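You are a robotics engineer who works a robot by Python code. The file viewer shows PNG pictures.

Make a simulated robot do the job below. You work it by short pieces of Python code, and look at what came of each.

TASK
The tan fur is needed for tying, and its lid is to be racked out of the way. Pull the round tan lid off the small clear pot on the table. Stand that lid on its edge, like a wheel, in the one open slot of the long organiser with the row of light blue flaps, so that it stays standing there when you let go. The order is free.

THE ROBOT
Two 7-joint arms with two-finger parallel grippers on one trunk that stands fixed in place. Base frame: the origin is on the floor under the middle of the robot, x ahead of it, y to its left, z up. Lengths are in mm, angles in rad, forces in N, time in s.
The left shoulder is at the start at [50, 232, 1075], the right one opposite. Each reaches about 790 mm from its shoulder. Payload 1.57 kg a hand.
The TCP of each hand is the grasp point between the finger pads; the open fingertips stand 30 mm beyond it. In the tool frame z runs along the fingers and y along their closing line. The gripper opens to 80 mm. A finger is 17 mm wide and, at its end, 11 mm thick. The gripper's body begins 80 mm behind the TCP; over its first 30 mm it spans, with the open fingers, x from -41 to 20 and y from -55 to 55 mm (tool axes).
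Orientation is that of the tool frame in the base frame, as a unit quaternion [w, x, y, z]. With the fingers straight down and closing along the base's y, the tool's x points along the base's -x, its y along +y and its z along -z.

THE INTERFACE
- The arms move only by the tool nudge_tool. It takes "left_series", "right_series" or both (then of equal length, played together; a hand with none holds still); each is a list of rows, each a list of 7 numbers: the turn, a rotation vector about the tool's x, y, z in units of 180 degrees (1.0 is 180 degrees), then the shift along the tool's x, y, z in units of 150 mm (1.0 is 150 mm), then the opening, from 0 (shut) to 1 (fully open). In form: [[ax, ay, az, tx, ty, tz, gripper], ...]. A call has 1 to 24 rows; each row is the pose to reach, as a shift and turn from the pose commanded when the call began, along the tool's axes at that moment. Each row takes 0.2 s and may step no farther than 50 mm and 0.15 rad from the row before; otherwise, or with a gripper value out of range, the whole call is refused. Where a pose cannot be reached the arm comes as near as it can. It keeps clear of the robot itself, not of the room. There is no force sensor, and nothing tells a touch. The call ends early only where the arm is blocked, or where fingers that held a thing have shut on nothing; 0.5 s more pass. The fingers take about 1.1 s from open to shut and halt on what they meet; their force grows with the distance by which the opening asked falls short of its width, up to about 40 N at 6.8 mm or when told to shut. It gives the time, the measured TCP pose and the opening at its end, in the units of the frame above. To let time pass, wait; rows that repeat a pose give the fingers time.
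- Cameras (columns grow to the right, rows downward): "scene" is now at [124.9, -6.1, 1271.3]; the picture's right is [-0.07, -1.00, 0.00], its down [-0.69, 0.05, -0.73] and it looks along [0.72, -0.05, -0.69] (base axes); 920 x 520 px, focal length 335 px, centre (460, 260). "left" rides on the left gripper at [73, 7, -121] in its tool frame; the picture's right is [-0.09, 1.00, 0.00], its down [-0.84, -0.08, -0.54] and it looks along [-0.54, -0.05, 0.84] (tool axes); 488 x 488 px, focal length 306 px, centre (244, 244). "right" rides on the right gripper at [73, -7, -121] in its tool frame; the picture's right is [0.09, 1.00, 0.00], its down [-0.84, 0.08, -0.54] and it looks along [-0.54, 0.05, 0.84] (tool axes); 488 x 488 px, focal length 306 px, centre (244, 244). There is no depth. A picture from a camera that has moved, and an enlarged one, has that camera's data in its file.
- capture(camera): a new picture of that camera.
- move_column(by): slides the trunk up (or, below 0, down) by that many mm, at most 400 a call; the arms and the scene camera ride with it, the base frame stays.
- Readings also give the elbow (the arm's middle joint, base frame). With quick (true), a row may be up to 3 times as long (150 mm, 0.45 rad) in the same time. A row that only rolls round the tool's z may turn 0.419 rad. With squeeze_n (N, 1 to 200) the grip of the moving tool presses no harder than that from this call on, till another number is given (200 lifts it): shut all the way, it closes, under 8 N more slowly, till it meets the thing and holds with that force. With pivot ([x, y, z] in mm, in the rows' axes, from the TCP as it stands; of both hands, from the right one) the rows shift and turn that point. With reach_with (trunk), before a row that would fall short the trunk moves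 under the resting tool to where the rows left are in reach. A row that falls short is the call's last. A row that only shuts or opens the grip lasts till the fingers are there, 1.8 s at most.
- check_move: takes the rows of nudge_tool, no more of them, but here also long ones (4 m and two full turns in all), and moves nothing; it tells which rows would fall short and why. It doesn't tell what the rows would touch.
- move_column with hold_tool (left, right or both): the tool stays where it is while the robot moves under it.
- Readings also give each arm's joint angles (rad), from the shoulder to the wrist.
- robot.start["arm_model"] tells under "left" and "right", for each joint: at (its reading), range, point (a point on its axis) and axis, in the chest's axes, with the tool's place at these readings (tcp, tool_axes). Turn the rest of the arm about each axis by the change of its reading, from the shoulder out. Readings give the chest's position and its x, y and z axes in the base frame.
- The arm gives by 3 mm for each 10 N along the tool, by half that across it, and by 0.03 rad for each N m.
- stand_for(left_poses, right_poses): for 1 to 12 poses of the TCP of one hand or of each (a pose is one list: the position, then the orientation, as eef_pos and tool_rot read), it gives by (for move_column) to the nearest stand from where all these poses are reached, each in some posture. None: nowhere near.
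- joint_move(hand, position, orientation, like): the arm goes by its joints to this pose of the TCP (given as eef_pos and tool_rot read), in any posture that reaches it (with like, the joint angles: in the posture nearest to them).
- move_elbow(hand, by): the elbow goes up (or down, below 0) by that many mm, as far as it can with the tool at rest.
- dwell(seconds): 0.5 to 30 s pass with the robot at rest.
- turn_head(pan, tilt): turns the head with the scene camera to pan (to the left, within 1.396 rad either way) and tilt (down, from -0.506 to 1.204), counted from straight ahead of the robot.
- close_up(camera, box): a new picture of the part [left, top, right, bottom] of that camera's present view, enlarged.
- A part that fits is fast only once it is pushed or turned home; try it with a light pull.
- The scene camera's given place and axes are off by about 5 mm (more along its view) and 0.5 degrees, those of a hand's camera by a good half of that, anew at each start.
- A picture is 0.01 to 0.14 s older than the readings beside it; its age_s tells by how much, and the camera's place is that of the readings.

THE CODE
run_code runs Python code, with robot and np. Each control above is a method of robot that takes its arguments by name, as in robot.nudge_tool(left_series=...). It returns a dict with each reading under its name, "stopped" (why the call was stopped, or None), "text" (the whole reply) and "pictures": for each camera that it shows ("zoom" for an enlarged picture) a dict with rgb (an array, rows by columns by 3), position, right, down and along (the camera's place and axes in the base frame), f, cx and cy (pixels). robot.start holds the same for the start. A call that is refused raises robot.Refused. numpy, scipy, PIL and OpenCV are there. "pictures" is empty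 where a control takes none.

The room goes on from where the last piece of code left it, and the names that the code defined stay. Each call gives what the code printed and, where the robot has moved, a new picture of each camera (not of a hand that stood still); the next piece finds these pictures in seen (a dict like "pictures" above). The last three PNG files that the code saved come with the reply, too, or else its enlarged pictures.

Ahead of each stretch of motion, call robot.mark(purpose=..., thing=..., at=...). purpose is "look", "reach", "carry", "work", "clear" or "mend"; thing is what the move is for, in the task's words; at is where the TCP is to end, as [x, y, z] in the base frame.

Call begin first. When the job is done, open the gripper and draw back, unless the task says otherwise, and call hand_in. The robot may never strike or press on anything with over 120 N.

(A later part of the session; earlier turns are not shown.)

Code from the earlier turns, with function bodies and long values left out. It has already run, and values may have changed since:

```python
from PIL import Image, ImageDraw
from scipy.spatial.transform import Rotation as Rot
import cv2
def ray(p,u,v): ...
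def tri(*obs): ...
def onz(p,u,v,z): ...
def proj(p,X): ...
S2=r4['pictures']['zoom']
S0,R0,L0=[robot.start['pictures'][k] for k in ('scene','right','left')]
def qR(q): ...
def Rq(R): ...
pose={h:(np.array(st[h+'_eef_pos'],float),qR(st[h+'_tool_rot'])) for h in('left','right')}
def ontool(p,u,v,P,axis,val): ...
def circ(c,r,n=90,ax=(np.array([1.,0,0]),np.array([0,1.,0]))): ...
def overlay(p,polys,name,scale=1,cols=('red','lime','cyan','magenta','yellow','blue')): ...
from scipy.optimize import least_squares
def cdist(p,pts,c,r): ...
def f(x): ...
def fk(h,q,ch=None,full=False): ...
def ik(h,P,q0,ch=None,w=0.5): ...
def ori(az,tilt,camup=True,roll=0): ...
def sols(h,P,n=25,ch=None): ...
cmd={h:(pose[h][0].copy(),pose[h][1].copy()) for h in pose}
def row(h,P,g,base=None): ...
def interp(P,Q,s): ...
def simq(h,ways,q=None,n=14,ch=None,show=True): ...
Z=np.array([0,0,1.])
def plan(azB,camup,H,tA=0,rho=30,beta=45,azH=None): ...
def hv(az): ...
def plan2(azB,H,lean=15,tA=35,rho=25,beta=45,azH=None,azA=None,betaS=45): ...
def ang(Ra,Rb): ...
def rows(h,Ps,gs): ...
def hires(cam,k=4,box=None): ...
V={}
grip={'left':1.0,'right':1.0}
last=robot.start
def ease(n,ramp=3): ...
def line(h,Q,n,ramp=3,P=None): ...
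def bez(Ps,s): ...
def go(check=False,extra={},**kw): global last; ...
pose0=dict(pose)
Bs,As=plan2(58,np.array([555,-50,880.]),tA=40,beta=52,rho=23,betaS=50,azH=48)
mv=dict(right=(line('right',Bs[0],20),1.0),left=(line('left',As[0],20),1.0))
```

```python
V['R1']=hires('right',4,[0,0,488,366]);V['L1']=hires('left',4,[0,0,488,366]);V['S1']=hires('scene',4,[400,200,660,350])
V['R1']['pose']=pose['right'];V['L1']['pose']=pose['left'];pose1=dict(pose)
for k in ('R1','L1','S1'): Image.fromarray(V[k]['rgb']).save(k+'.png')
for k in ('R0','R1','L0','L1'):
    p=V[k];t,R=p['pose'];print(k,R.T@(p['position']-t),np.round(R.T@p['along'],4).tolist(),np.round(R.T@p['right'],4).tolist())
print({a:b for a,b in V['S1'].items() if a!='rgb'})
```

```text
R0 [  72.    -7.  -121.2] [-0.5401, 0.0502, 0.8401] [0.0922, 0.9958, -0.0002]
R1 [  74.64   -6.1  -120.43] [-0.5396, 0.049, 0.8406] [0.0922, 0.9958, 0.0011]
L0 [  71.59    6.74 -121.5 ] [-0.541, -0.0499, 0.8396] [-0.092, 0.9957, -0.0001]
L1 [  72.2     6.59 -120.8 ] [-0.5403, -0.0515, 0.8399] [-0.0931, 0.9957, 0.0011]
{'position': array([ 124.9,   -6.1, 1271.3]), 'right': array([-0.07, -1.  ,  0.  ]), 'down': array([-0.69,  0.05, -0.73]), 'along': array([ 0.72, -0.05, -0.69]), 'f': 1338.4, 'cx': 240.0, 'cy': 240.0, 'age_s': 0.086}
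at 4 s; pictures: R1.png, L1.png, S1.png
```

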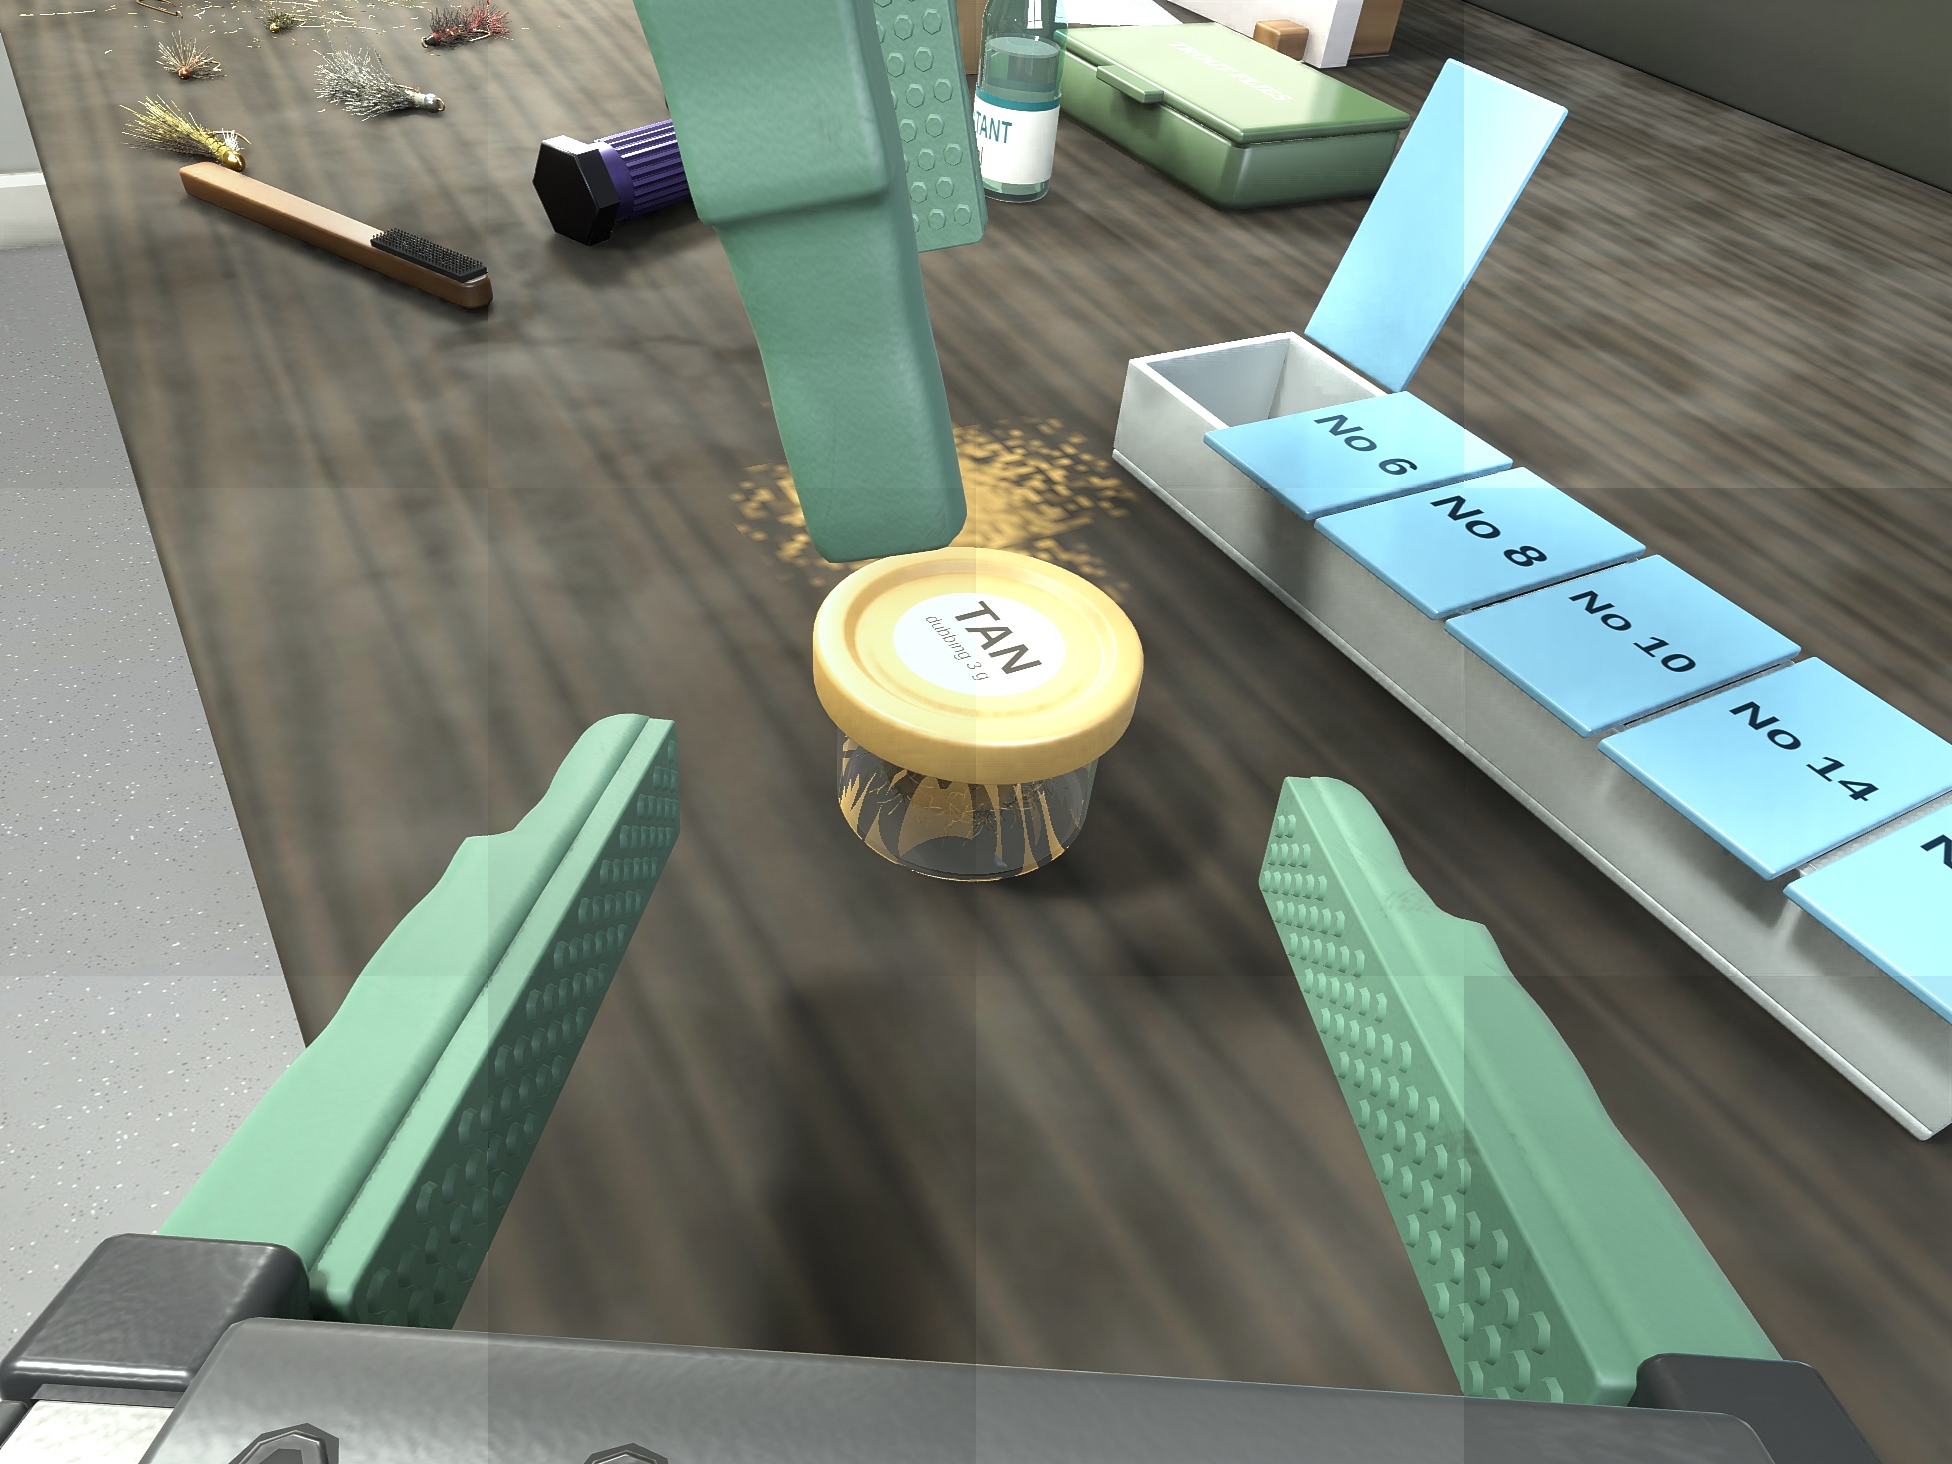

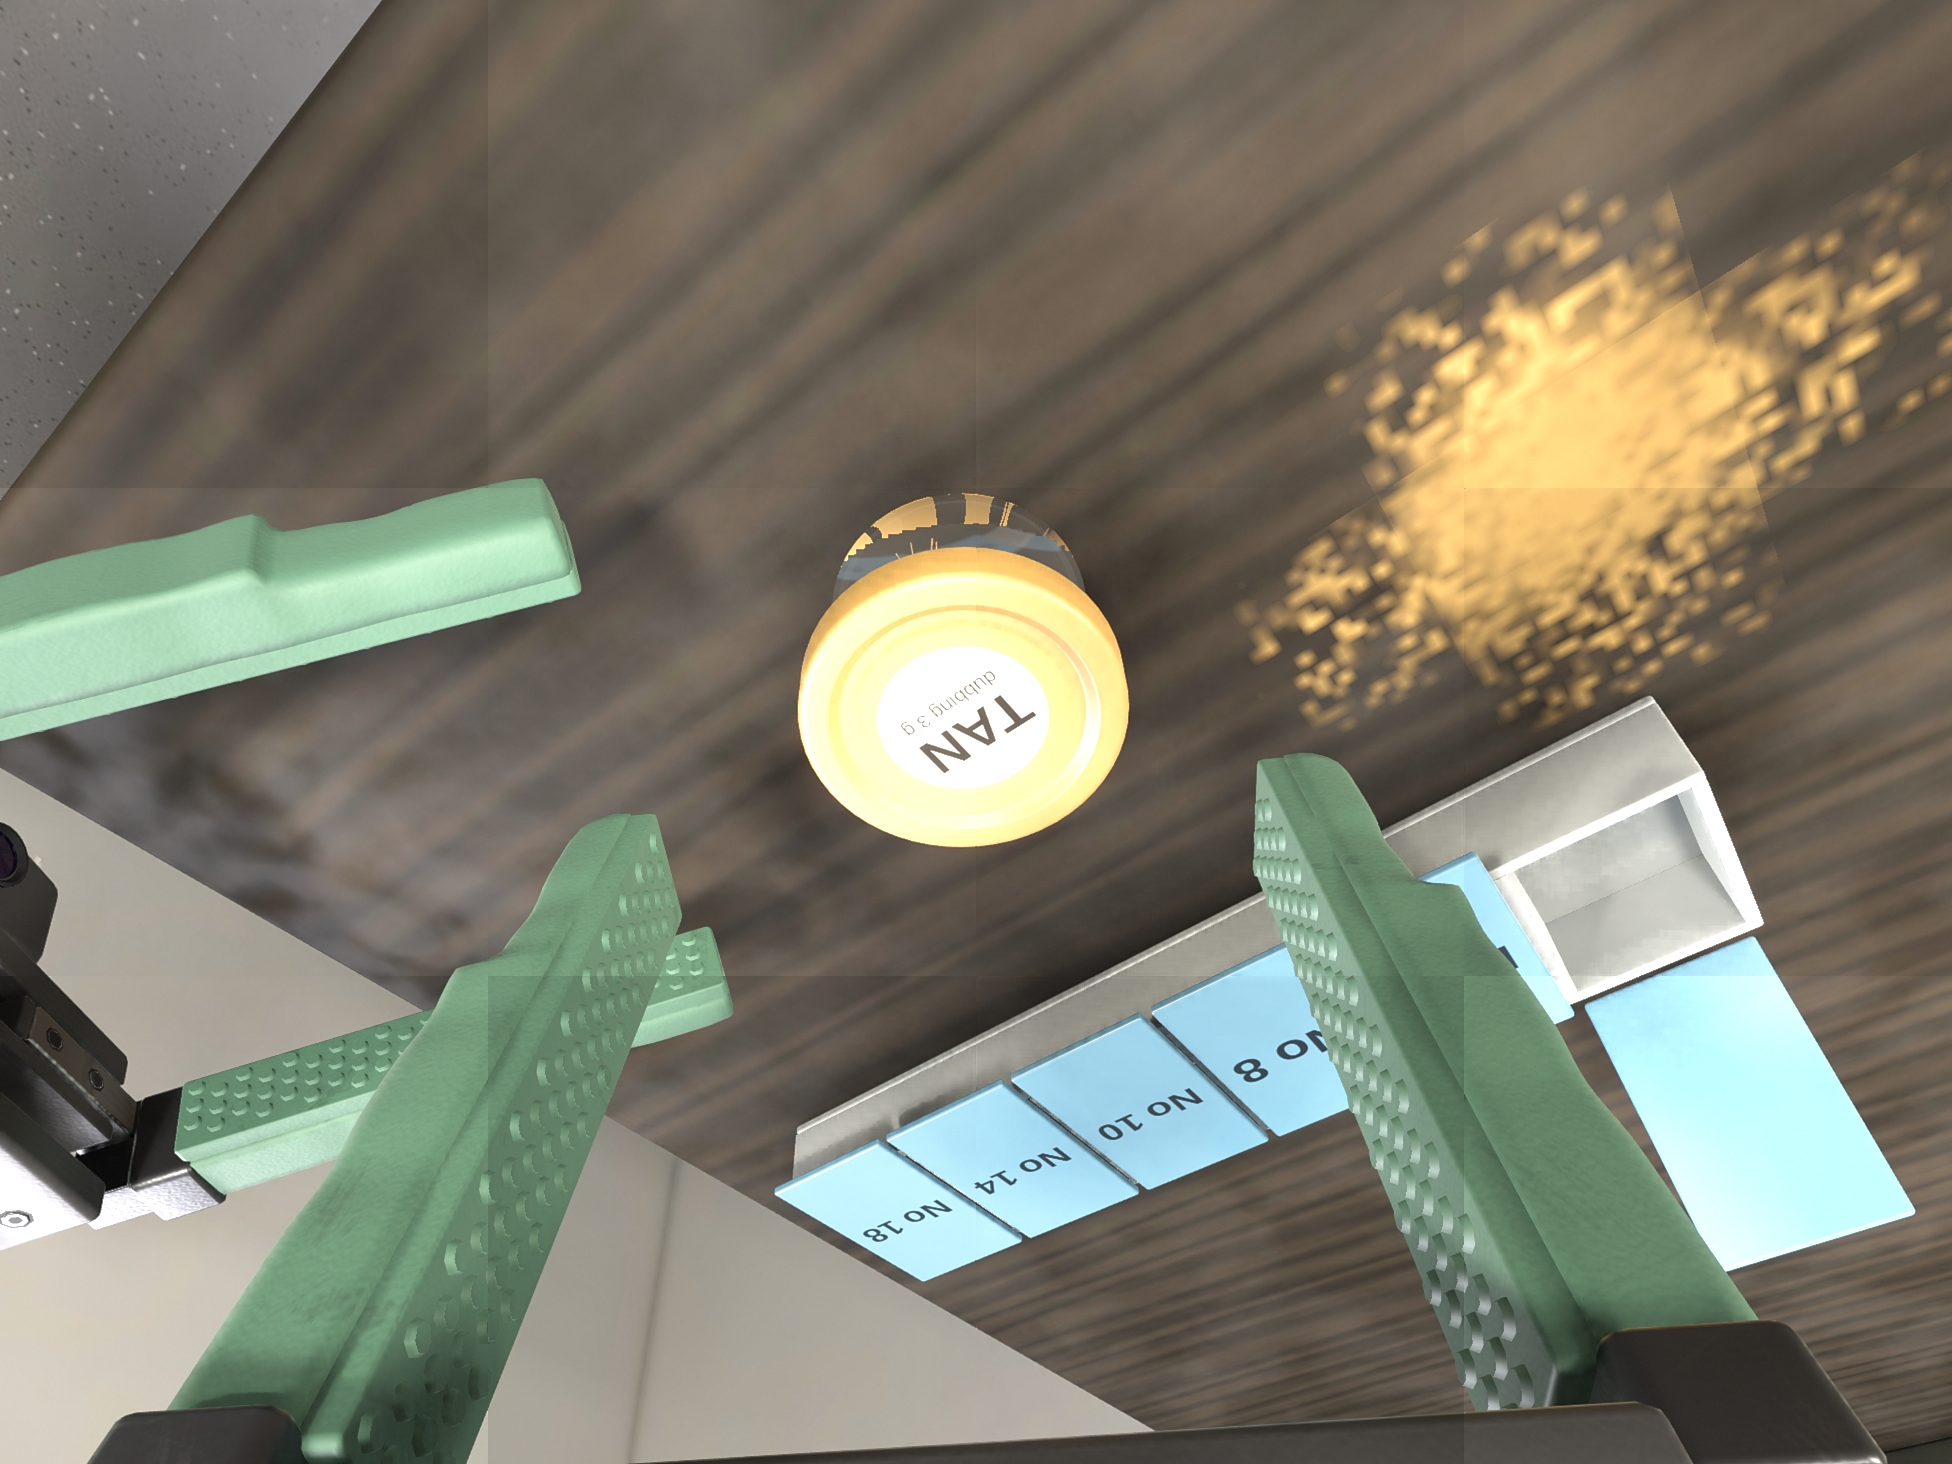

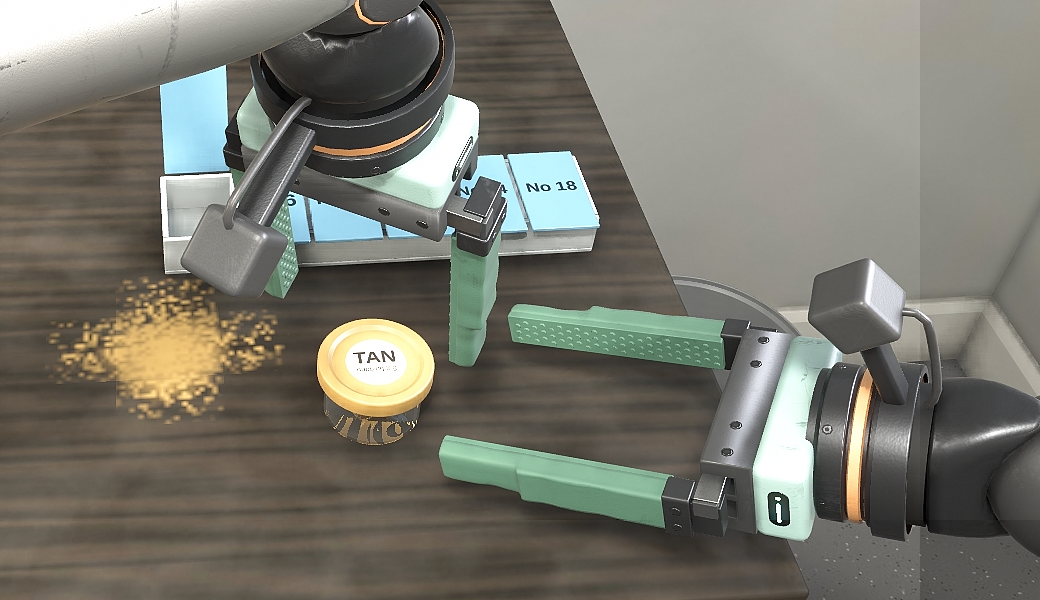

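```python
OBS={
'FLt':dict(R0=(1681,1027),S0=(843,519),R1=(1130,360),L1=(1704,772)),
'FLb':dict(R0=(1647,987),S0=(845,554),R1=(1113,455),L1=(1651,697)),
'BLt':dict(L0=(681,1087),S0=(840,456),R1=(1293,332),L1=(1763,923)),
'fTL':dict(L0=(656,1238),S0=(839,345),R1=(1450,59),L1=(1915,1212)),
'fTR':dict(L0=(561,1244),S0=(905,342),R1=(1567,107)),
'fBL':dict(L0=(675,1093),S0=(845,453),R1=(1305,331),L1=(1755,937)),
'6FL':dict(R0=(1573,998),S0=(921,525),R1=(1204,434),L1=(1476,854)),
'10FR':dict(R0=(1226,971),L0=(240,994),S0=(1135,515),R1=(1587,730),L1=(1012,1078)),
'10BR':dict(R0=(1191,1122),L0=(301,1122),S0=(1115,438),R1=(1800,648),L1=(1147,1190)),
'14FR':dict(R0=(1106,962),L0=(141,1002),S0=(1207,511),R1=(1773,872),L1=(888,1138)),
'14BR':dict(R0=(1080,1113),L0=(209,1129),S0=(1183,435),L1=(1029,1238)),
'18FR':dict(R0=(986,951),L0=(43,1009),S0=(1278,506),L1=(775,1192)),
'18BR':dict(R0=(967,1104),L0=(119,1136),S0=(1250,432),L1=(923,1281)),
'FRb':dict(R0=(975,931),L0=(90,991),S0=(1271,530),R1=(1925,1140),L1=(798,1128)),
'lab':dict(R0=(1505,717),L0=(277,759),S0=(1055,641),R1=(979,642),L1=(963,717)),
}
# fingertip corners: view, hand, epoch, sx, sy, uv
FO=[('R1','right',1,1,-1,(673,721)),('R1','right',1,-1,-1,(679,832)),('R1','right',1,1,1,(1285,778)),('R1','right',1,-1,1,(1259,884)),
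('L1','left',1,1,-1,(655,815)),('L1','left',1,-1,-1,(681,916)),('L1','left',1,1,1,(1258,760)),('L1','left',1,-1,1,(1254,868)),
('S1','right',1,1,1,(510,313)),('S1','right',1,-1,1,(511,341)),('S0','right',0,-1,-1,(1600,374)),('S0','right',0,1,-1,(1617,396)),
('S0','left',0,1,1,(256,372)),('S0','left',0,-1,1,(269,342)),('L1','right',1,-1,1,(711,928)),('L1','right',1,1,1,(724,984)),('L1','right',1,1,-1,(580,592)),('R1','left',1,-1,1,(984,240))]
poses={0:pose0,1:pose1}
def camR(p): return Rot.from_matrix(np.stack([p['right'],p['down'],p['along']],1)).as_matrix()
HN={'R':'right','L':'left'}
mount={}
for c in 'RL':
    mount[c]=(np.array([73,7 if c=='L' else -7,-121.]),Rot.from_matrix([V[c+e]['pose'][1].T@camR(V[c+e]) for e in '01']).mean().as_matrix())
def dR(v): return Rot.from_rotvec(np.radians(v)).as_matrix()
names=list(OBS)
def unpack(x):
    cal={c:x[i*7:i*7+7] for i,c in enumerate('RLS')};pn={};i=21
    for e in (0,1):
        for h in ('right','left'):
            pn[h,e]=(poses[e][h][0]+x[i:i+3],dR(x[i+3:i+6])@poses[e][h][1]);i+=6
    return cal,pn,x[i:i+3],dict(zip(names,x[i+3:].reshape(-1,3)))
def fixcam(p,c,cal,P=None):
    k=cal[c];q=dict(p)
    if c=='S': t=p['position']+camR(p)@k[:3];R=camR(p)@dR(k[3:6])
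    else: t=P[0]+P[1]@(mount[c][0]+k[:3]);R=P[1]@mount[c][1]@dR(k[3:6])
    q.update(position=t,right=R[:,0],down=R[:,1],along=R[:,2],f=p['f']*(1+k[6]/100));return q
def cams(x):
    cal,pn,fg,X=unpack(x)
    return {k:fixcam(V[k],k[0],cal,None if k[0]=='S' else pn[HN[k[0]],int(k[1])]) for k in ('R0','R1','L0','L1','S0','S1')}
def res(x,show=False):
    cal,pn,fg,X=unpack(x);K=cams(x);r=[]
    for n in names:
        for k,uv in OBS[n].items():
            e=proj(K[k],X[n])-uv;r+=list(e/1.5)
            if show and np.abs(e).max()>2.5: print(n,k,e)
    for k,h,e,sx,sy,uv in FO:
        t,R=pn[h,e];d=proj(K[k],t+R@(fg*[sx,sy,1]))-uv;r+=list(d/2.5)
        if show: print(k,h,sx,sy,d)
    for c in 'RL': r+=list(cal[c]/[3,3,3,.3,.3,.3,.3])
    r+=list(cal['S']/[5,5,8,.5,.5,.5,.3])
    for e in (0,1):
        for c in 'RL':
            h=HN[c];p=V[c+str(e)];t,R=pn[h,e]
            r+=list((t-poses[e][h][0])/.6)+list(np.degrees(Rot.from_matrix(R@poses[e][h][1].T).as_rotvec())/.15)
            r+=list((t+R@mount[c][0]-p['position'])/.6)+list(np.degrees(Rot.from_matrix(R@mount[c][1]@camR(p).T).as_rotvec())/.15)
    r+=list((fg-[7.7,40.2,29.7])/[1,.3,.5])
    zs=np.array([X[n][2] for n in ('6FL','10FR','10BR','14FR','14BR','18FR','18BR')]);r+=list((zs-zs.mean())/.3)
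    r+=[(X['FLt'][2]-X['BLt'][2])/.3,(X['FLb'][2]-X['FRb'][2])/.3]
    return np.array(r)
x0=np.r_[np.zeros(45),7.7,40,29.7,np.concatenate([tri(*[(V[k],*uv) for k,uv in OBS[n].items()])[0] for n in names])]
s=least_squares(res,x0,loss='soft_l1');res(s.x,True)
cal,pn,fg,X=unpack(s.x);K=cams(s.x)
print(s.cost,cal,fg);print(s.x[21:45].reshape(4,6))
for n in X: print(n,X[n])
```

```text
R1 right 1 -1 [0.93 0.96]
R1 right -1 -1 [-0.58  0.73]
R1 right 1 1 [ 1.  -1.2]
R1 right -1 1 [ 0.66 -1.81]
L1 left 1 -1 [ 0.2  -1.31]
L1 left -1 -1 [ 0.61 -0.3 ]
L1 left 1 1 [-0.37  1.18]
L1 left -1 1 [0.03 0.23]
S1 right 1 1 [-2.37  3.19]
S1 right -1 1 [1.71 0.24]
S0 right -1 -1 [-1.55 -2.56]
S0 right 1 -1 [0.47 1.42]
S0 left 1 1 [-0.36 -0.14]
S0 left -1 1 [ 1.02 -0.28]
L1 right -1 1 [-2.84 -1.74]
L1 right 1 1 [-0.51 -1.65]
L1 right 1 -1 [-0.38 -0.67]
R1 left -1 1 [-0.75 -0.17]
22.499283376005184 {'R': array([-2.31,  0.13, -1.88, -0.01,  0.06, -0.12,  0.03]), 'L': array([ 2.91,  2.2 , -1.24, -0.03,  0.1 ,  0.1 , -0.07]), 'S': array([-0.47, -0.41,  0.96,  0.08, -0.15,  0.15, -0.04])} [ 8.06 40.79 30.09]
[[ 0.11  0.07 -0.11  0.03  0.09  0.01]
 [ 0.55 -0.14  0.2   0.03  0.03 -0.04]
 [ 1.    0.18  0.97 -0.03  0.05  0.02]
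 [ 0.3  -0.39  0.05 -0.02  0.03  0.06]]
FLt [653.73   0.12 775.26]
FLb [653.62  -0.07 750.56]
BLt [706.89  -0.05 775.21]
fTL [730.98  -2.81 835.31]
fTR [730.88 -39.24 835.64]
fBL [708.73  -2.62 776.3 ]
6FL [644.03 -42.15 777.92]
10FR [ 644.07 -157.38  777.94]
10BR [ 707.14 -157.66  778.23]
14FR [ 644.36 -196.84  777.93]
14BR [ 707.35 -197.33  778.13]
18FR [ 644.01 -236.14  777.95]
18BR [ 707.5  -236.58  777.97]
FRb [ 653.41 -239.24  750.51]
lab [549.67 -99.71 784.94]
at 4 s; pictures: none, as the robot has not moved
```

```python
def sil(p,seed):
    im=p['rgb'].astype(int);m=((im[...,0]>165)&(im[...,0]-im[...,2]>45)&(im[...,0]>=im[...,1]-3)|(im.min(2)>225)).astype(np.uint8)
    m=cv2.morphologyEx(m,cv2.MORPH_CLOSE,np.ones((3,3),np.uint8))
    cs,_=cv2.findContours(m,cv2.RETR_EXTERNAL,cv2.CHAIN_APPROX_NONE)
    c=[c for c in cs if cv2.pointPolygonTest(c,seed,False)>0][0]
    f=np.zeros_like(m);cv2.drawContours(f,[c],-1,1,-1);f=cv2.morphologyEx(f,cv2.MORPH_OPEN,cv2.getStructuringElement(cv2.MORPH_ELLIPSE,(61,61)))
    cs,_=cv2.findContours(f,cv2.RETR_EXTERNAL,cv2.CHAIN_APPROX_NONE)
    c=[c for c in cs if cv2.pointPolygonTest(c,seed,False)>0][0][:,0,:]+.5
    return c[::max(1,len(c)//60)]
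def hulld(p,P,pts):
    uv=proj(p,P);hh=uv[cv2.convexHull(uv.astype(np.float32),returnPoints=False)[:,0]]
    e=np.roll(hh,-1,0)-hh;n=np.stack([e[:,1],-e[:,0]],1);n/=np.linalg.norm(n,axis=1)[:,None]
    n*=np.sign(((hh-hh.mean(0))*n).sum(1))[:,None]
    return (np.array(pts,float)@n.T-(hh*n).sum(1)).max(1)
SL={k:sil(K[k],OBS['lab'][k]) for k in ('R0','L0','S0','R1','L1')}
potpts={'R1':[(838,800),(848,830),(880,860),(920,876),(965,881),(1020,874),(1060,852),(1083,823)],'L1':[(843,560),(870,522),(905,502),(960,492),(1010,500),(1048,525),(1072,558)],'R0':[(1385,692),(1397,649),(1422,621),(1456,603),(1490,600)],'L0':[(300,658),(340,669),(370,693),(391,735)]}
def f(x):
    cx,cy,r,zt,zb,rp,rt,z0=x
    P=np.vstack([circ((cx,cy,zt),rt-1),circ((cx,cy,zt-1),rt),circ((cx,cy,zb),r)])
    return np.concatenate([hulld(K[k],P,SL[k])+.5 for k in SL]+[hulld(K[k],circ((cx,cy,z0),rp),potpts[k]) for k in potpts])
s2=least_squares(f,[549.5,-100,28,787,777,24,28,751],loss='soft_l1');print(s2.x,np.median(abs(s2.fun)))
cx,cy,r,zt,zb,rp,rt,z0=s2.x
for k,uvs in (('L1',[(1693,790),(1742,917),(1572,990),(1517,877)]),('R1',[(1145,364),(1288,339)])):
    print(k,[onz(K[k],*uv,775.25) for uv in uvs])
print([onz(fixcam(S2,'S',cal),u,v,775.25) for u,v in [(327,403),(323,297),(439,292),(445,397)]])
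def crop(p,box):
    q=dict(p);q['rgb']=p['rgb'][box[1]:box[3],box[0]:box[2]];q['cx']=p['cx']-box[0];q['cy']=p['cy']-box[1];return q
P=[circ((cx,cy,zt),rt-1),circ((cx,cy,zb),r),circ((cx,cy,z0),rp)]
overlay(crop(K['R1'],[760,500,1200,920]),P,'a.png',2)
overlay(crop(K['L1'],[1420,660,1860,1080]),[],'b.png',2)
overlay(crop(K['R1'],[1080,260,1500,560]),[],'c.png',2)
```

```text
[550.17 -99.43  28.16 786.76 779.37  23.74  27.78 750.67] 1.3840914092533012
L1 [array([657.23,  -2.7 , 775.25]), array([701.66,  -3.28, 775.25]), array([702.28, -40.15, 775.25]), array([658.52, -37.93, 775.25])]
R1 [array([656.04,  -2.95, 775.25]), array([702.78,  -3.19, 775.25])]
[array([656.06,  -3.07, 775.25]), array([703.51,  -3.41, 775.25]), array([703.15, -38.91, 775.25]), array([656.01, -37.57, 775.25])]
at 4 s; pictures: a.png, b.png, c.png
```

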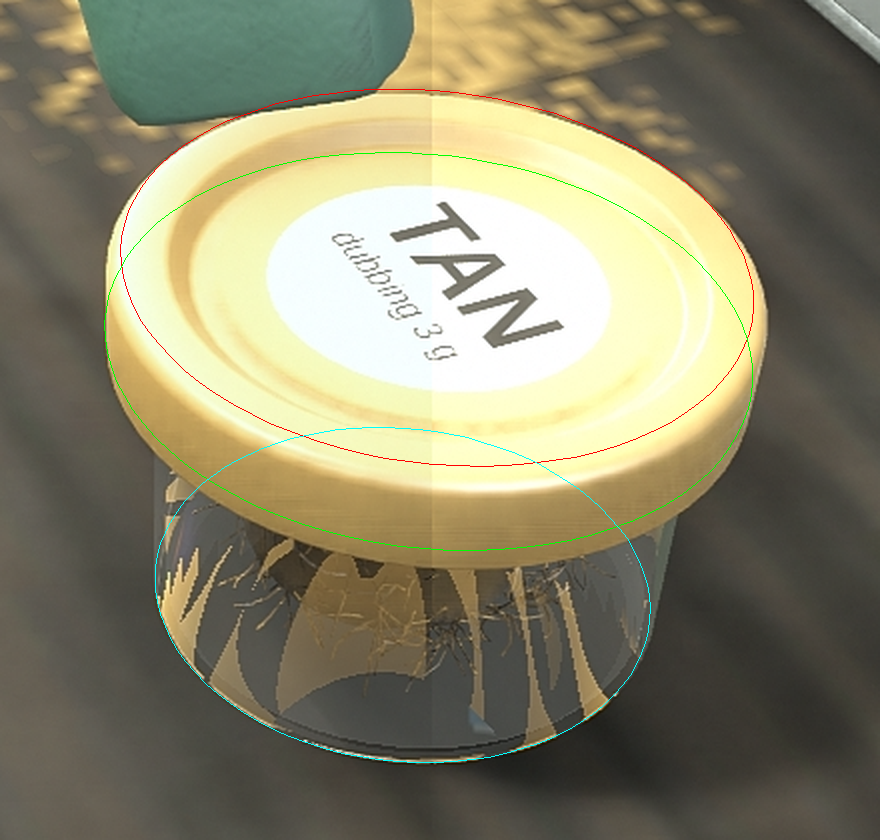

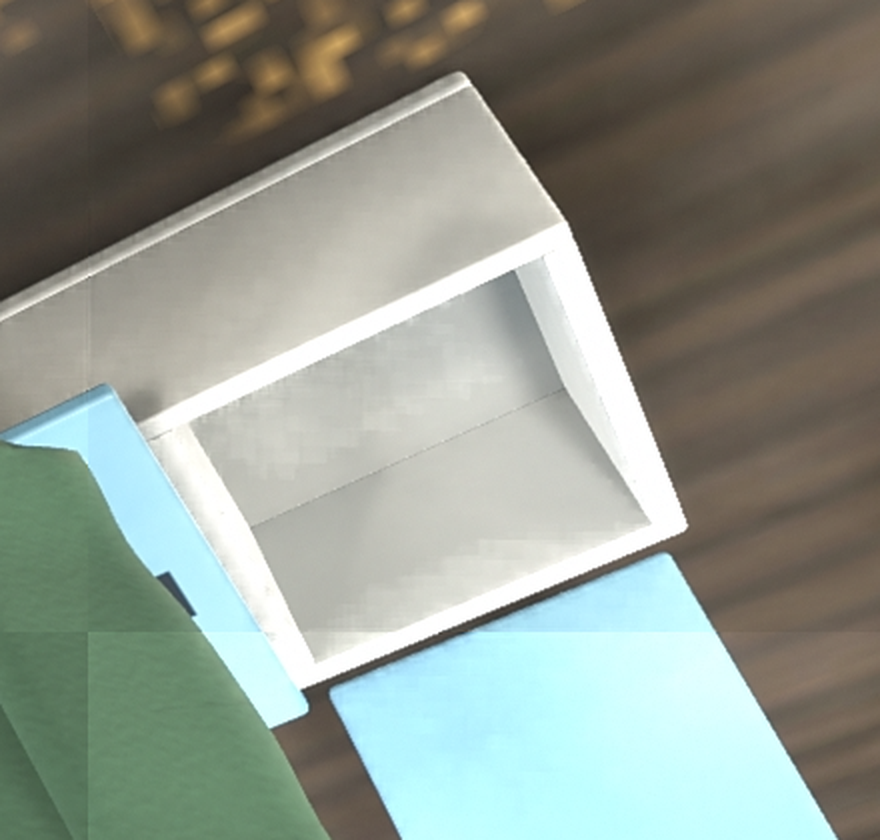

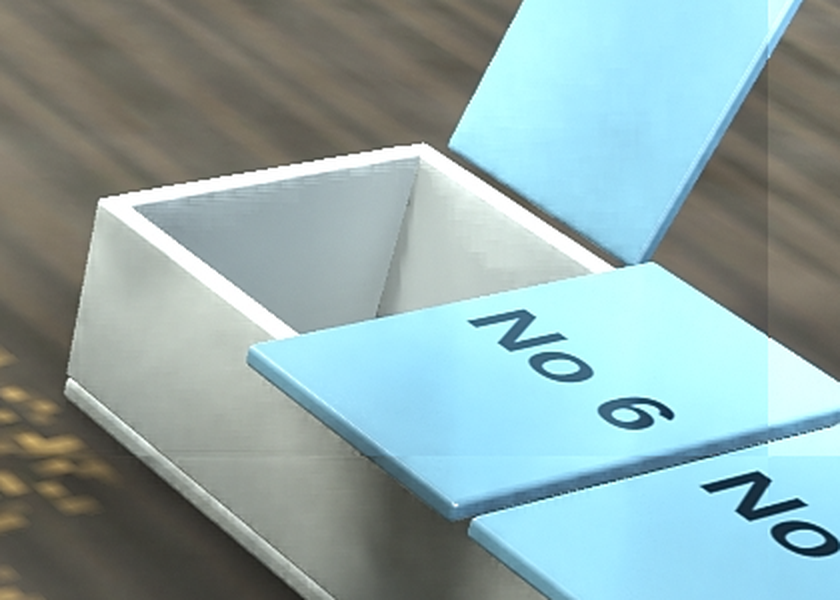

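```python
C=np.array([550.0,-99.6,0]);u=hv(58)
RB=ori(58,17);B1=(C+u*5.5+Z*760.9+[0,.5,0]-RB[:,2]*30,RB)
RA=ori(-32,75,False);A1=(C+Z*782.2+[-.4,-.3,0]-RA[:,2]*21,RA)
n=7
mv=dict(right=(line('right',B1,n),list(np.linspace(1,.8,n))),left=(line('left',A1,n),list(np.linspace(1,.87,n))))
if go(check=True,**mv):
    robot.mark(purpose='reach',thing='small clear pot',at=[float(x) for x in B1[0]])
    r=go(**mv)
    if r['stopped'] is None and np.linalg.norm(pose['right'][0]-B1[0])<2.5:
        go(right=([B1],0.0),extra=dict(squeeze_n=28))
```

```text
every row is in reach
t: 6.3
left_eef_pos: [545.6, -96.1, 802.8]
left_tool_rot: [0.125, 0.275, 0.953, -0.036]
left_finger_gap: 69.9
left_joint angles: [1.457, -0.171, -1.653, 0.843, 1.405, -1.22, 0.489]
left_elbow: [336.3, 160.7, 1040.5]
right_eef_pos: [537.6, -118.8, 768.4]
right_tool_rot: [-0.289, 0.701, 0.392, 0.52]
right_finger_gap: 63.6
right_joint angles: [0.665, 0.785, -1.051, 1.466, -0.787, 0.421, -1.484]
right_elbow: [192.4, -428.5, 907.8]
left joints allow a turn about the tool's z of: [3.491, -2.443]
right joints allow a turn about the tool's z of: [5.934, -1.745]
trunk travel left (down, up): [-244.0, 199.0]
chest position: [0.3, -1.1, 1074.6]
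chest axes: [[1.0, 0.0, -0.0001], [0.0, 1.0, 0.0], [0.0001, 0.0, 1.0]]
head pan, tilt: [-0.072, 0.757]
right err [-0.11 -0.03 -1.27] [-0.03 -0.15  0.32]
left err [0.61 0.92 0.32] [ 0.04  0.04 -0.19]
t: 7.8
left_eef_pos: [545.7, -95.9, 803.0]
left_tool_rot: [0.125, 0.275, 0.953, -0.036]
left_finger_gap: 69.9
left_joint angles: [1.457, -0.171, -1.653, 0.845, 1.405, -1.22, 0.489]
left_elbow: [335.5, 162.9, 1040.8]
right_eef_pos: [537.2, -118.9, 768.4]
right_tool_rot: [-0.287, 0.703, 0.39, 0.521]
right_finger_gap: 47.0
right_joint angles: [0.663, 0.787, -1.052, 1.473, -0.789, 0.41, -1.482]
right_elbow: [191.9, -427.1, 911.1]
right joints allow a turn about the tool's z of: [5.934, -1.745]
trunk travel left (down, up): [-244.0, 199.0]
chest position: [0.2, -1.1, 1074.6]
chest axes: [[1.0, 0.0, 0.0], [0.0, 1.0, 0.0], [0.0, 0.0, 1.0]]
head pan, tilt: [-0.072, 0.757]
right err [-0.51 -0.13 -1.27] [-0.09 -0.14 -0.08]
at 8 s; pictures: scene, right, left
```

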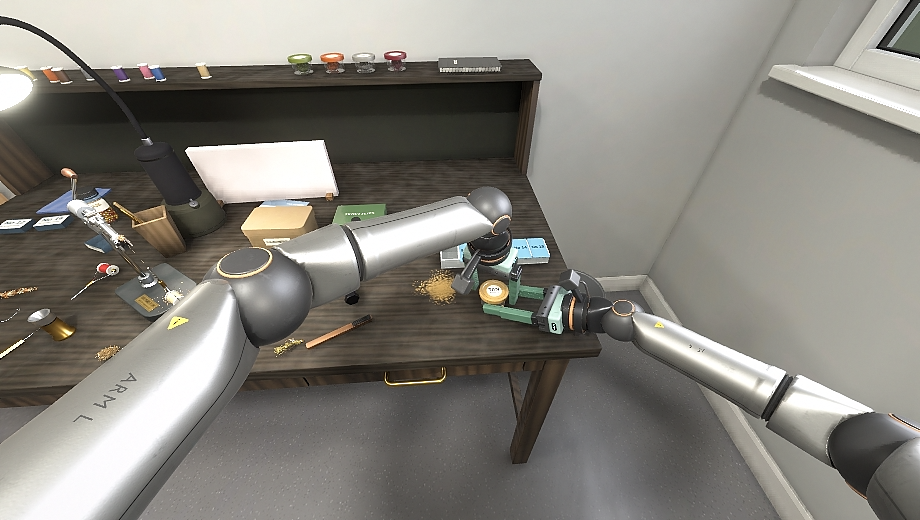

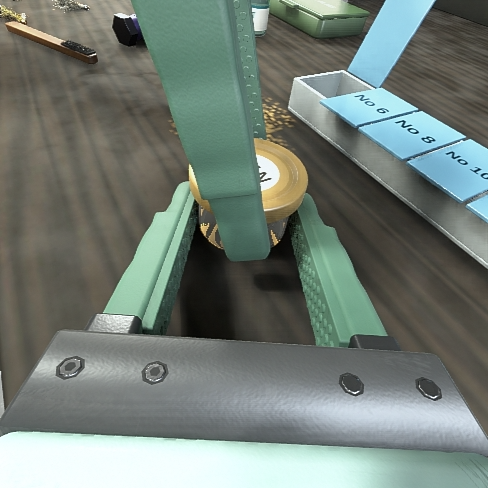

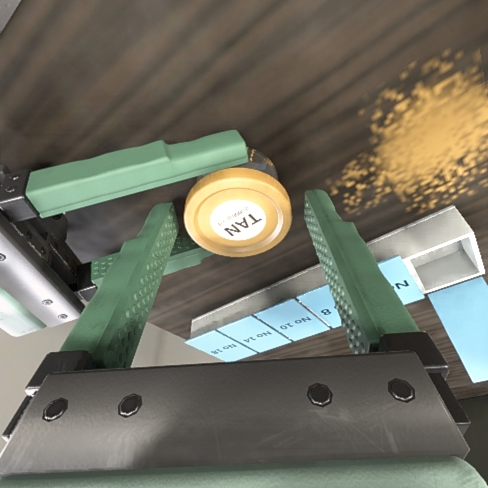

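```python
robot.mark(purpose='reach',thing='round tan lid',at=[float(x) for x in A1[0]])
r=go(left=([A1],0.0),extra=dict(squeeze_n=28))
Agrasp=pose['left']
if 52<r['left_finger_gap']<59:
    dz=[1.5,3.5,6,9,12.5,17,23,28,30]
    robot.mark(purpose='work',thing='round tan lid',at=[float(x) for x in A1[0]+Z*30])
    go(left=([(A1[0]+Z*d,RA) for d in dz],0.0))
    robot.close_up(camera='scene',box=[440,250,580,330])
```

```text
t: 9.1
left_eef_pos: [545.3, -95.7, 802.9]
left_tool_rot: [0.125, 0.275, 0.953, -0.037]
left_finger_gap: 56.7
left_joint angles: [1.457, -0.168, -1.653, 0.85, 1.405, -1.218, 0.49]
left_elbow: [335.5, 162.9, 1040.8]
right_eef_pos: [537.4, -118.2, 768.8]
right_tool_rot: [-0.287, 0.703, 0.39, 0.521]
right_finger_gap: 47.0
right_joint angles: [0.665, 0.785, -1.054, 1.473, -0.789, 0.408, -1.48]
right_elbow: [190.8, -427.9, 906.2]
left joints allow a turn about the tool's z of: [3.491, -2.443]
trunk travel left (down, up): [-244.0, 199.0]
chest position: [0.2, -1.1, 1074.6]
chest axes: [[1.0, 0.0, 0.0], [0.0, 1.0, 0.0], [0.0, 0.0, 1.0]]
head pan, tilt: [-0.072, 0.757]
left err [0.31 1.32 0.42] [-0.07  0.08 -0.21]
t: 11.1
left_eef_pos: [544.1, -96.2, 833.3]
left_tool_rot: [0.125, 0.275, 0.953, -0.036]
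left_finger_gap: 56.7
left_joint angles: [1.504, -0.161, -1.616, 0.869, 1.421, -1.274, 0.492]
left_elbow: [335.4, 163.5, 1056.8]
right_eef_pos: [537.6, -119.3, 770.3]
right_tool_rot: [-0.287, 0.703, 0.39, 0.521]
right_finger_gap: 47.0
right_joint angles: [0.663, 0.787, -1.052, 1.473, -0.789, 0.41, -1.482]
right_elbow: [191.5, -431.4, 908.2]
left joints allow a turn about the tool's z of: [3.491, -2.443]
trunk travel left (down, up): [-244.0, 199.0]
chest position: [0.2, -1.1, 1074.6]
chest axes: [[1.0, 0.0, 0.0], [0.0, 1.0, 0.0001], [0.0, -0.0001, 1.0]]
head pan, tilt: [-0.072, 0.757]
left err [-0.89  0.82  0.82] [ 0.04  0.04 -0.19]
at 11 s; pictures: scene, left, 100_zoom.png
```

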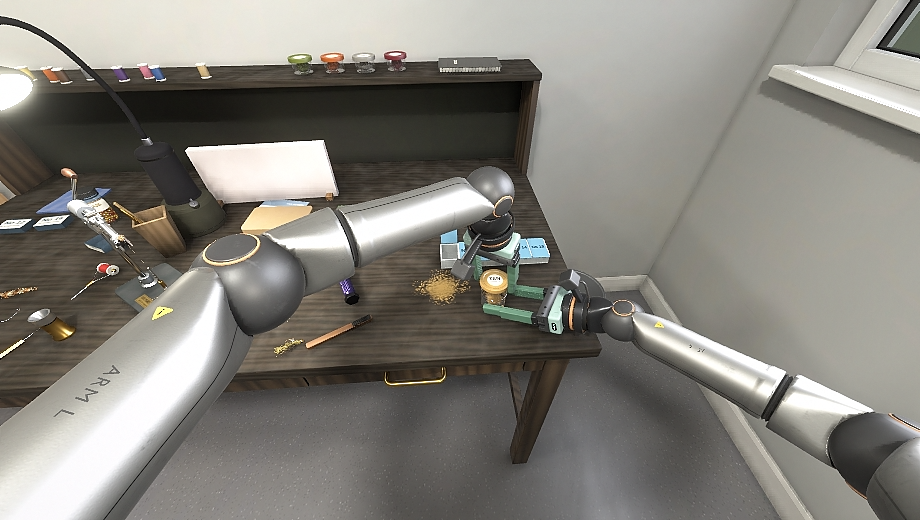

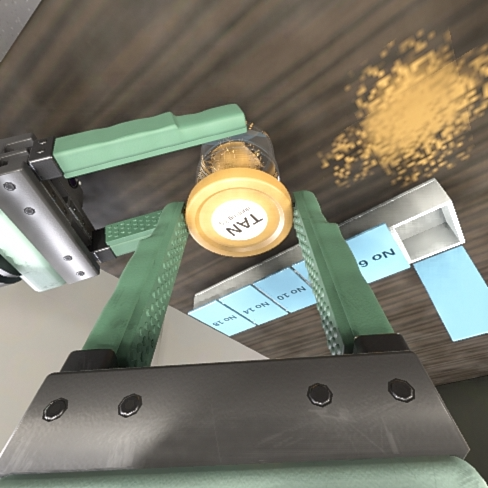

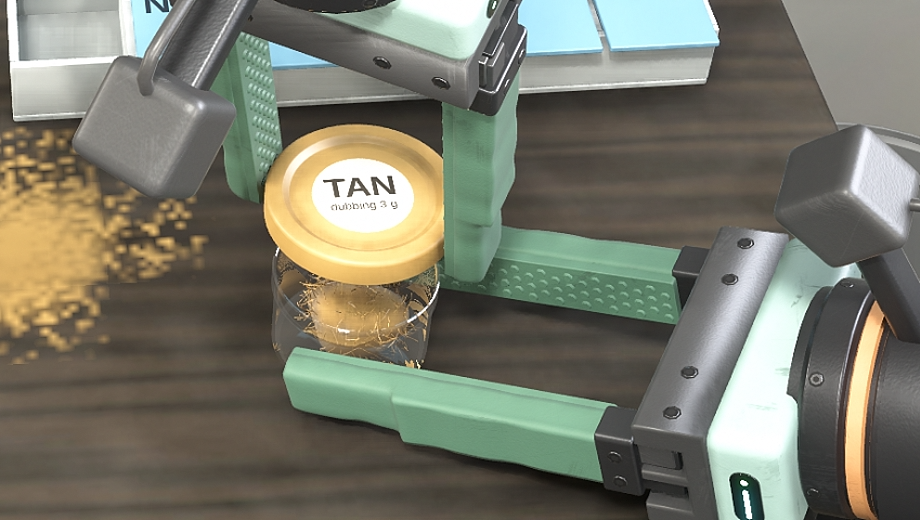

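```python
V['L2']=hires('left',4,[122,122,366,366]);V['L2']['pose']=pose['left']
# lid in the left tool frame, from the left camera
I=(np.zeros(3),np.eye(3))
def lidpts(c,n,r=28.25,h=9.5):
    n=n/np.linalg.norm(n);a=np.cross(n,[.3,.5,.81]);a/=np.linalg.norm(a);b=np.cross(n,a)
    return [circ(c+n*h/2,r-1.3,ax=(a,b)),circ(c+n*(h/2-1),r-.3,ax=(a,b)),circ(c-n*h/2,r,ax=(a,b))]
cA=A1[1].T@(C+Z*782.2-A1[0]-[.4,.6,.4]);nA=A1[1].T@Z
print(cA,nA)
overlay(fixcam(V['L2'],'L',cal,I),lidpts(cA,nA),'a.png')
def boxes(h,g):
    w=g*40
    return [([-8.5,w,0],[8.5,w+11,30]),([-8.5,-w-11,0],[8.5,-w,30]),([-10,w,-80],[10,w+16,0]),([-10,-w-16,-80],[10,-w,0]),([-41,-55,-112],[22,55,-80]),([-46,-46,-240],[46,46,-112]),([48,-30,-155],[105,30,-100])]
def bpts(h,P,g):
    o=[]
    for lo,hi in boxes(h,g):
        G=np.stack(np.meshgrid(*[np.linspace(a,b,min(12,int((b-a)/3)+2)) for a,b in zip(lo,hi)]),-1).reshape(-1,3);o.append(G)
    return np.vstack(o)@P[1].T+P[0]
def bdist(h,P,g,pts):
    q=(pts-P[0])@P[1]
    return min(np.linalg.norm(np.maximum(0,np.maximum(np.array(lo)-q,q-np.array(hi))),axis=1).min() for lo,hi in boxes(h,g))
potP=np.vstack([circ(C+Z*z,24.3) for z in np.linspace(751,785,10)])
H=np.array([570,-50,860.])
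Bs,As=plan2(58,H,tA=40,beta=50,rho=25,betaS=50,azH=46)
RA3=As[5][1];A3=(H-RA3@cA,RA3);RB3=Bs[6][1];B2=(H-RB3[:,2]*78,RB3);B3=(H-RB3[:,2]*38,RB3)
n=12;ss=ease(n)
cL,cR=cmd['left'],cmd['right']
PL=[bez([cL,(interp(cL,A3,.4)[0]+Z*10,interp(cL,A3,.4)[1]),A3],s) for s in np.r_[ease(n-2,2),1,1]]
PR=[bez([cR,(cR[0]+Z*75-u*25,interp(cR,B2,.25)[1]),B2],s) for s in ss]
gR=list(np.interp(ss,[0,.45,1],[.82,.82,.42]))
for a,b,g in zip(PL,PR,gR):
    lp=np.vstack(lidpts(a[0]+a[1]@cA,a[1]@nA))
    print(round(g,2),'pot',round(bdist('right',b,g,potP),1),'lid',round(bdist('right',b,g,lp),1),'hand',round(bdist('right',b,g,bpts('left',a,.71)),1),'minz',round(bpts('left',a,.71)[:,2].min()),round(bpts('right',b,g)[:,2].min()))
print('final hands',bdist('right',B3,.42,bpts('left',A3,.71)),bdist('right',B3,.12,bpts('left',A3,.71)))
go(check=True,left=(PL+[A3]+As[7:],0.),right=(PR+[B3]+Bs[7:],gR+[.42]*4))
simq('right',[PR[5],B2,B3,Bs[8]],q=last['right_joint angles']);simq('left',[A3,As[7]],q=last['left_joint angles']);
```

```text
[-0.05 -0.25 21.43] [-0.26  0.   -0.97]
A3 z [ 0.56 -0.7  -0.44] angle to A line 75.0 axis [-0.55  0.53  0.64] [ 0.55 -0.53 -0.64]
0.82 pot 8.1 lid 27.3 hand 29.4 minz 803 757
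0.82 pot 7.8 lid 24.3 hand 26.3 minz 808 764
0.82 pot 7.7 lid 18.5 hand 21.0 minz 813 775
0.82 pot 8.4 lid 11.3 hand 14.1 minz 817 787
0.82 pot 17.1 lid 10.4 hand 5.4 minz 821 798
0.78 pot 27.8 lid 11.3 hand 0.0 minz 825 809
0.71 pot 37.8 lid 13.8 hand 0.0 minz 829 821
0.63 pot 48.1 lid 15.9 hand 8.4 minz 831 832
0.55 pot 59.4 lid 17.8 hand 21.6 minz 821 844
0.49 pot 69.9 lid 20.2 hand 31.1 minz 816 855
0.44 pot 77.3 lid 22.6 hand 35.7 minz 816 862
0.42 pot 81.1 lid 23.1 hand 36.2 minz 816 866
final hands 17.55580012607854 15.999808275620662
every row is in reach
   right [ 1.12  0.92 -1.4   1.59 -0.9   0.51 -0.79] err 0.0 min|q6| 0.4 travel 2.0 elbow [ 226. -456.  993.]
   right [ 1.45  0.7  -1.52  1.22 -0.79  1.03 -0.29] err 0.0 min|q6| 0.54 travel 2.2 elbow [ 287. -407. 1046.]
   right [ 1.41  0.62 -1.53  1.19 -0.81  0.96 -0.29] err 0.0 min|q6| 0.96 travel 0.2 elbow [ 299. -388. 1035.]
   right [ 1.78  0.   -2.21  1.09 -1.81  0.81  1.35] err 0.0 min|q6| 0.56 travel 5.4 elbow [ 341. -217. 1122.]
   left [ 1.35  0.52 -1.65  1.65  0.67 -0.38  0.4 ] err 0.0 min|q6| 0.38 travel 3.5 elbow [ 309.  360. 1015.]
   left [ 1.4   0.74 -1.64  1.91  0.7  -0.43  0.41] err 0.0 min|q6| 0.39 travel 0.6 elbow [ 278.  414. 1034.]
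at 11 s; pictures: scene, a.png
```

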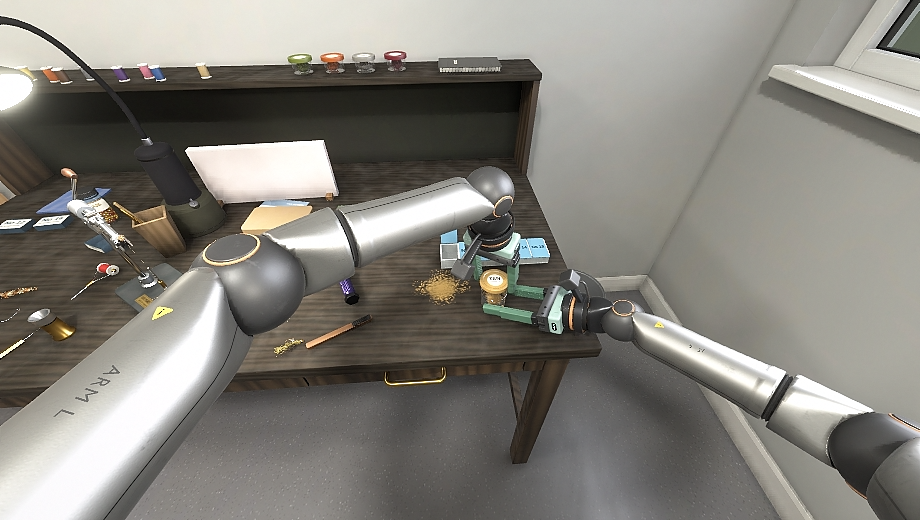

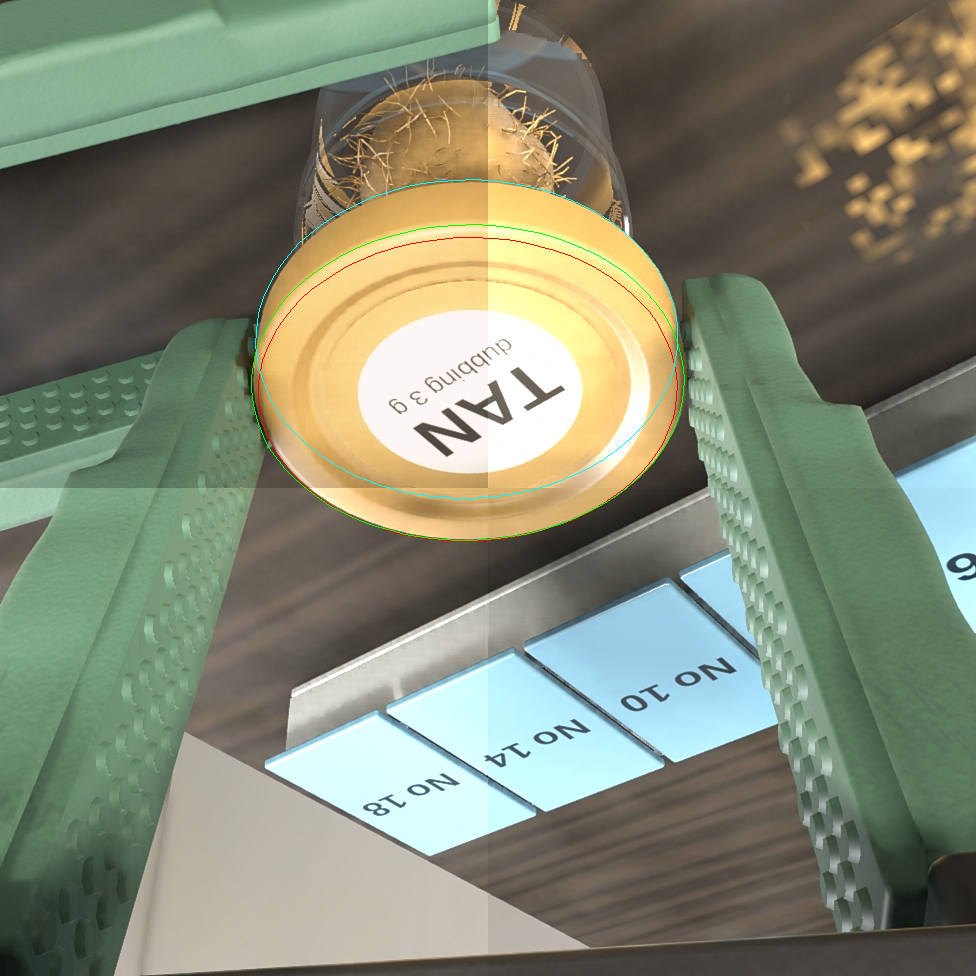

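```python
def mk(H,back,up,side,azH=48,show=False):
    Bs,As=plan2(58,H,tA=38,beta=54,rho=23,betaS=50,azH=azH)
    RA3=As[5][1];A3=(H-RA3@cA,RA3);RB3=Bs[6][1];B2=(H-RB3[:,2]*78,RB3);B3=(H-RB3[:,2]*38,RB3)
    n=12;ss=ease(n)
    PL=[bez([cL,(interp(cL,A3,.6)[0]+Z*5,interp(cL,A3,.45)[1]),A3],s) for s in np.r_[ease(n-2,2),1,1]]
    PR=[bez([cR,(cR[0]+Z*up-u*back+hv(-32)*side,interp(cR,B2,.35)[1]),B2],s) for s in ss]
    gR=list(np.interp(ss,[0,.35,1],[.84,.84,.42]));o=[]
    for a,b,g in zip(PL,PR,gR):
        lp=np.vstack(lidpts(a[0]+a[1]@cA,a[1]@nA))
        o.append([bdist('right',b,g,potP),bdist('right',b,g,lp),bdist('right',b,g,bpts('left',a,.71)),bpts('left',a,.71)[:,2].min(),bpts('right',b,g)[:,2].min()])
    print(H,back,up,side,np.min(o,0))
    if show: print(np.array(o))
    return PL,PR,gR,A3,B2,B3,As,Bs
for H in ([570,-35,855.],[560,-30,850.]):
    for back,up,side in((35,75,0),(45,75,0),(40,85,8)):
        mk(np.array(H),back,up,side)
```

```text
A3 z [ 0.61 -0.68 -0.41] angle to A line 77.0 axis [-0.59  0.53  0.62] [ 0.59 -0.53 -0.62]
[570. -35. 855.] 35 75 0 [  8.27  16.8    6.75 803.35 756.33]
A3 z [ 0.61 -0.68 -0.41] angle to A line 77.0 axis [-0.59  0.53  0.62] [ 0.59 -0.53 -0.62]
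[570. -35. 855.] 45 75 0 [  8.55  19.78  10.72 803.35 756.33]
A3 z [ 0.61 -0.68 -0.41] angle to A line 77.0 axis [-0.59  0.53  0.62] [ 0.59 -0.53 -0.62]
[570. -35. 855.] 40 85 8 [  8.23  15.09   6.89 803.35 756.92]
A3 z [ 0.61 -0.68 -0.41] angle to A line 77.0 axis [-0.59  0.53  0.62] [ 0.59 -0.53 -0.62]
[560. -30. 850.] 35 75 0 [  7.48  13.73   4.51 799.91 756.32]
A3 z [ 0.61 -0.68 -0.41] angle to A line 77.0 axis [-0.59  0.53  0.62] [ 0.59 -0.53 -0.62]
[560. -30. 850.] 45 75 0 [  8.46  16.87   8.95 799.91 756.32]
A3 z [ 0.61 -0.68 -0.41] angle to A line 77.0 axis [-0.59  0.53  0.62] [ 0.59 -0.53 -0.62]
[560. -30. 850.] 40 85 8 [  8.32  12.35   5.29 799.91 756.91]
at 11 s; pictures: none, as the robot has not moved
```

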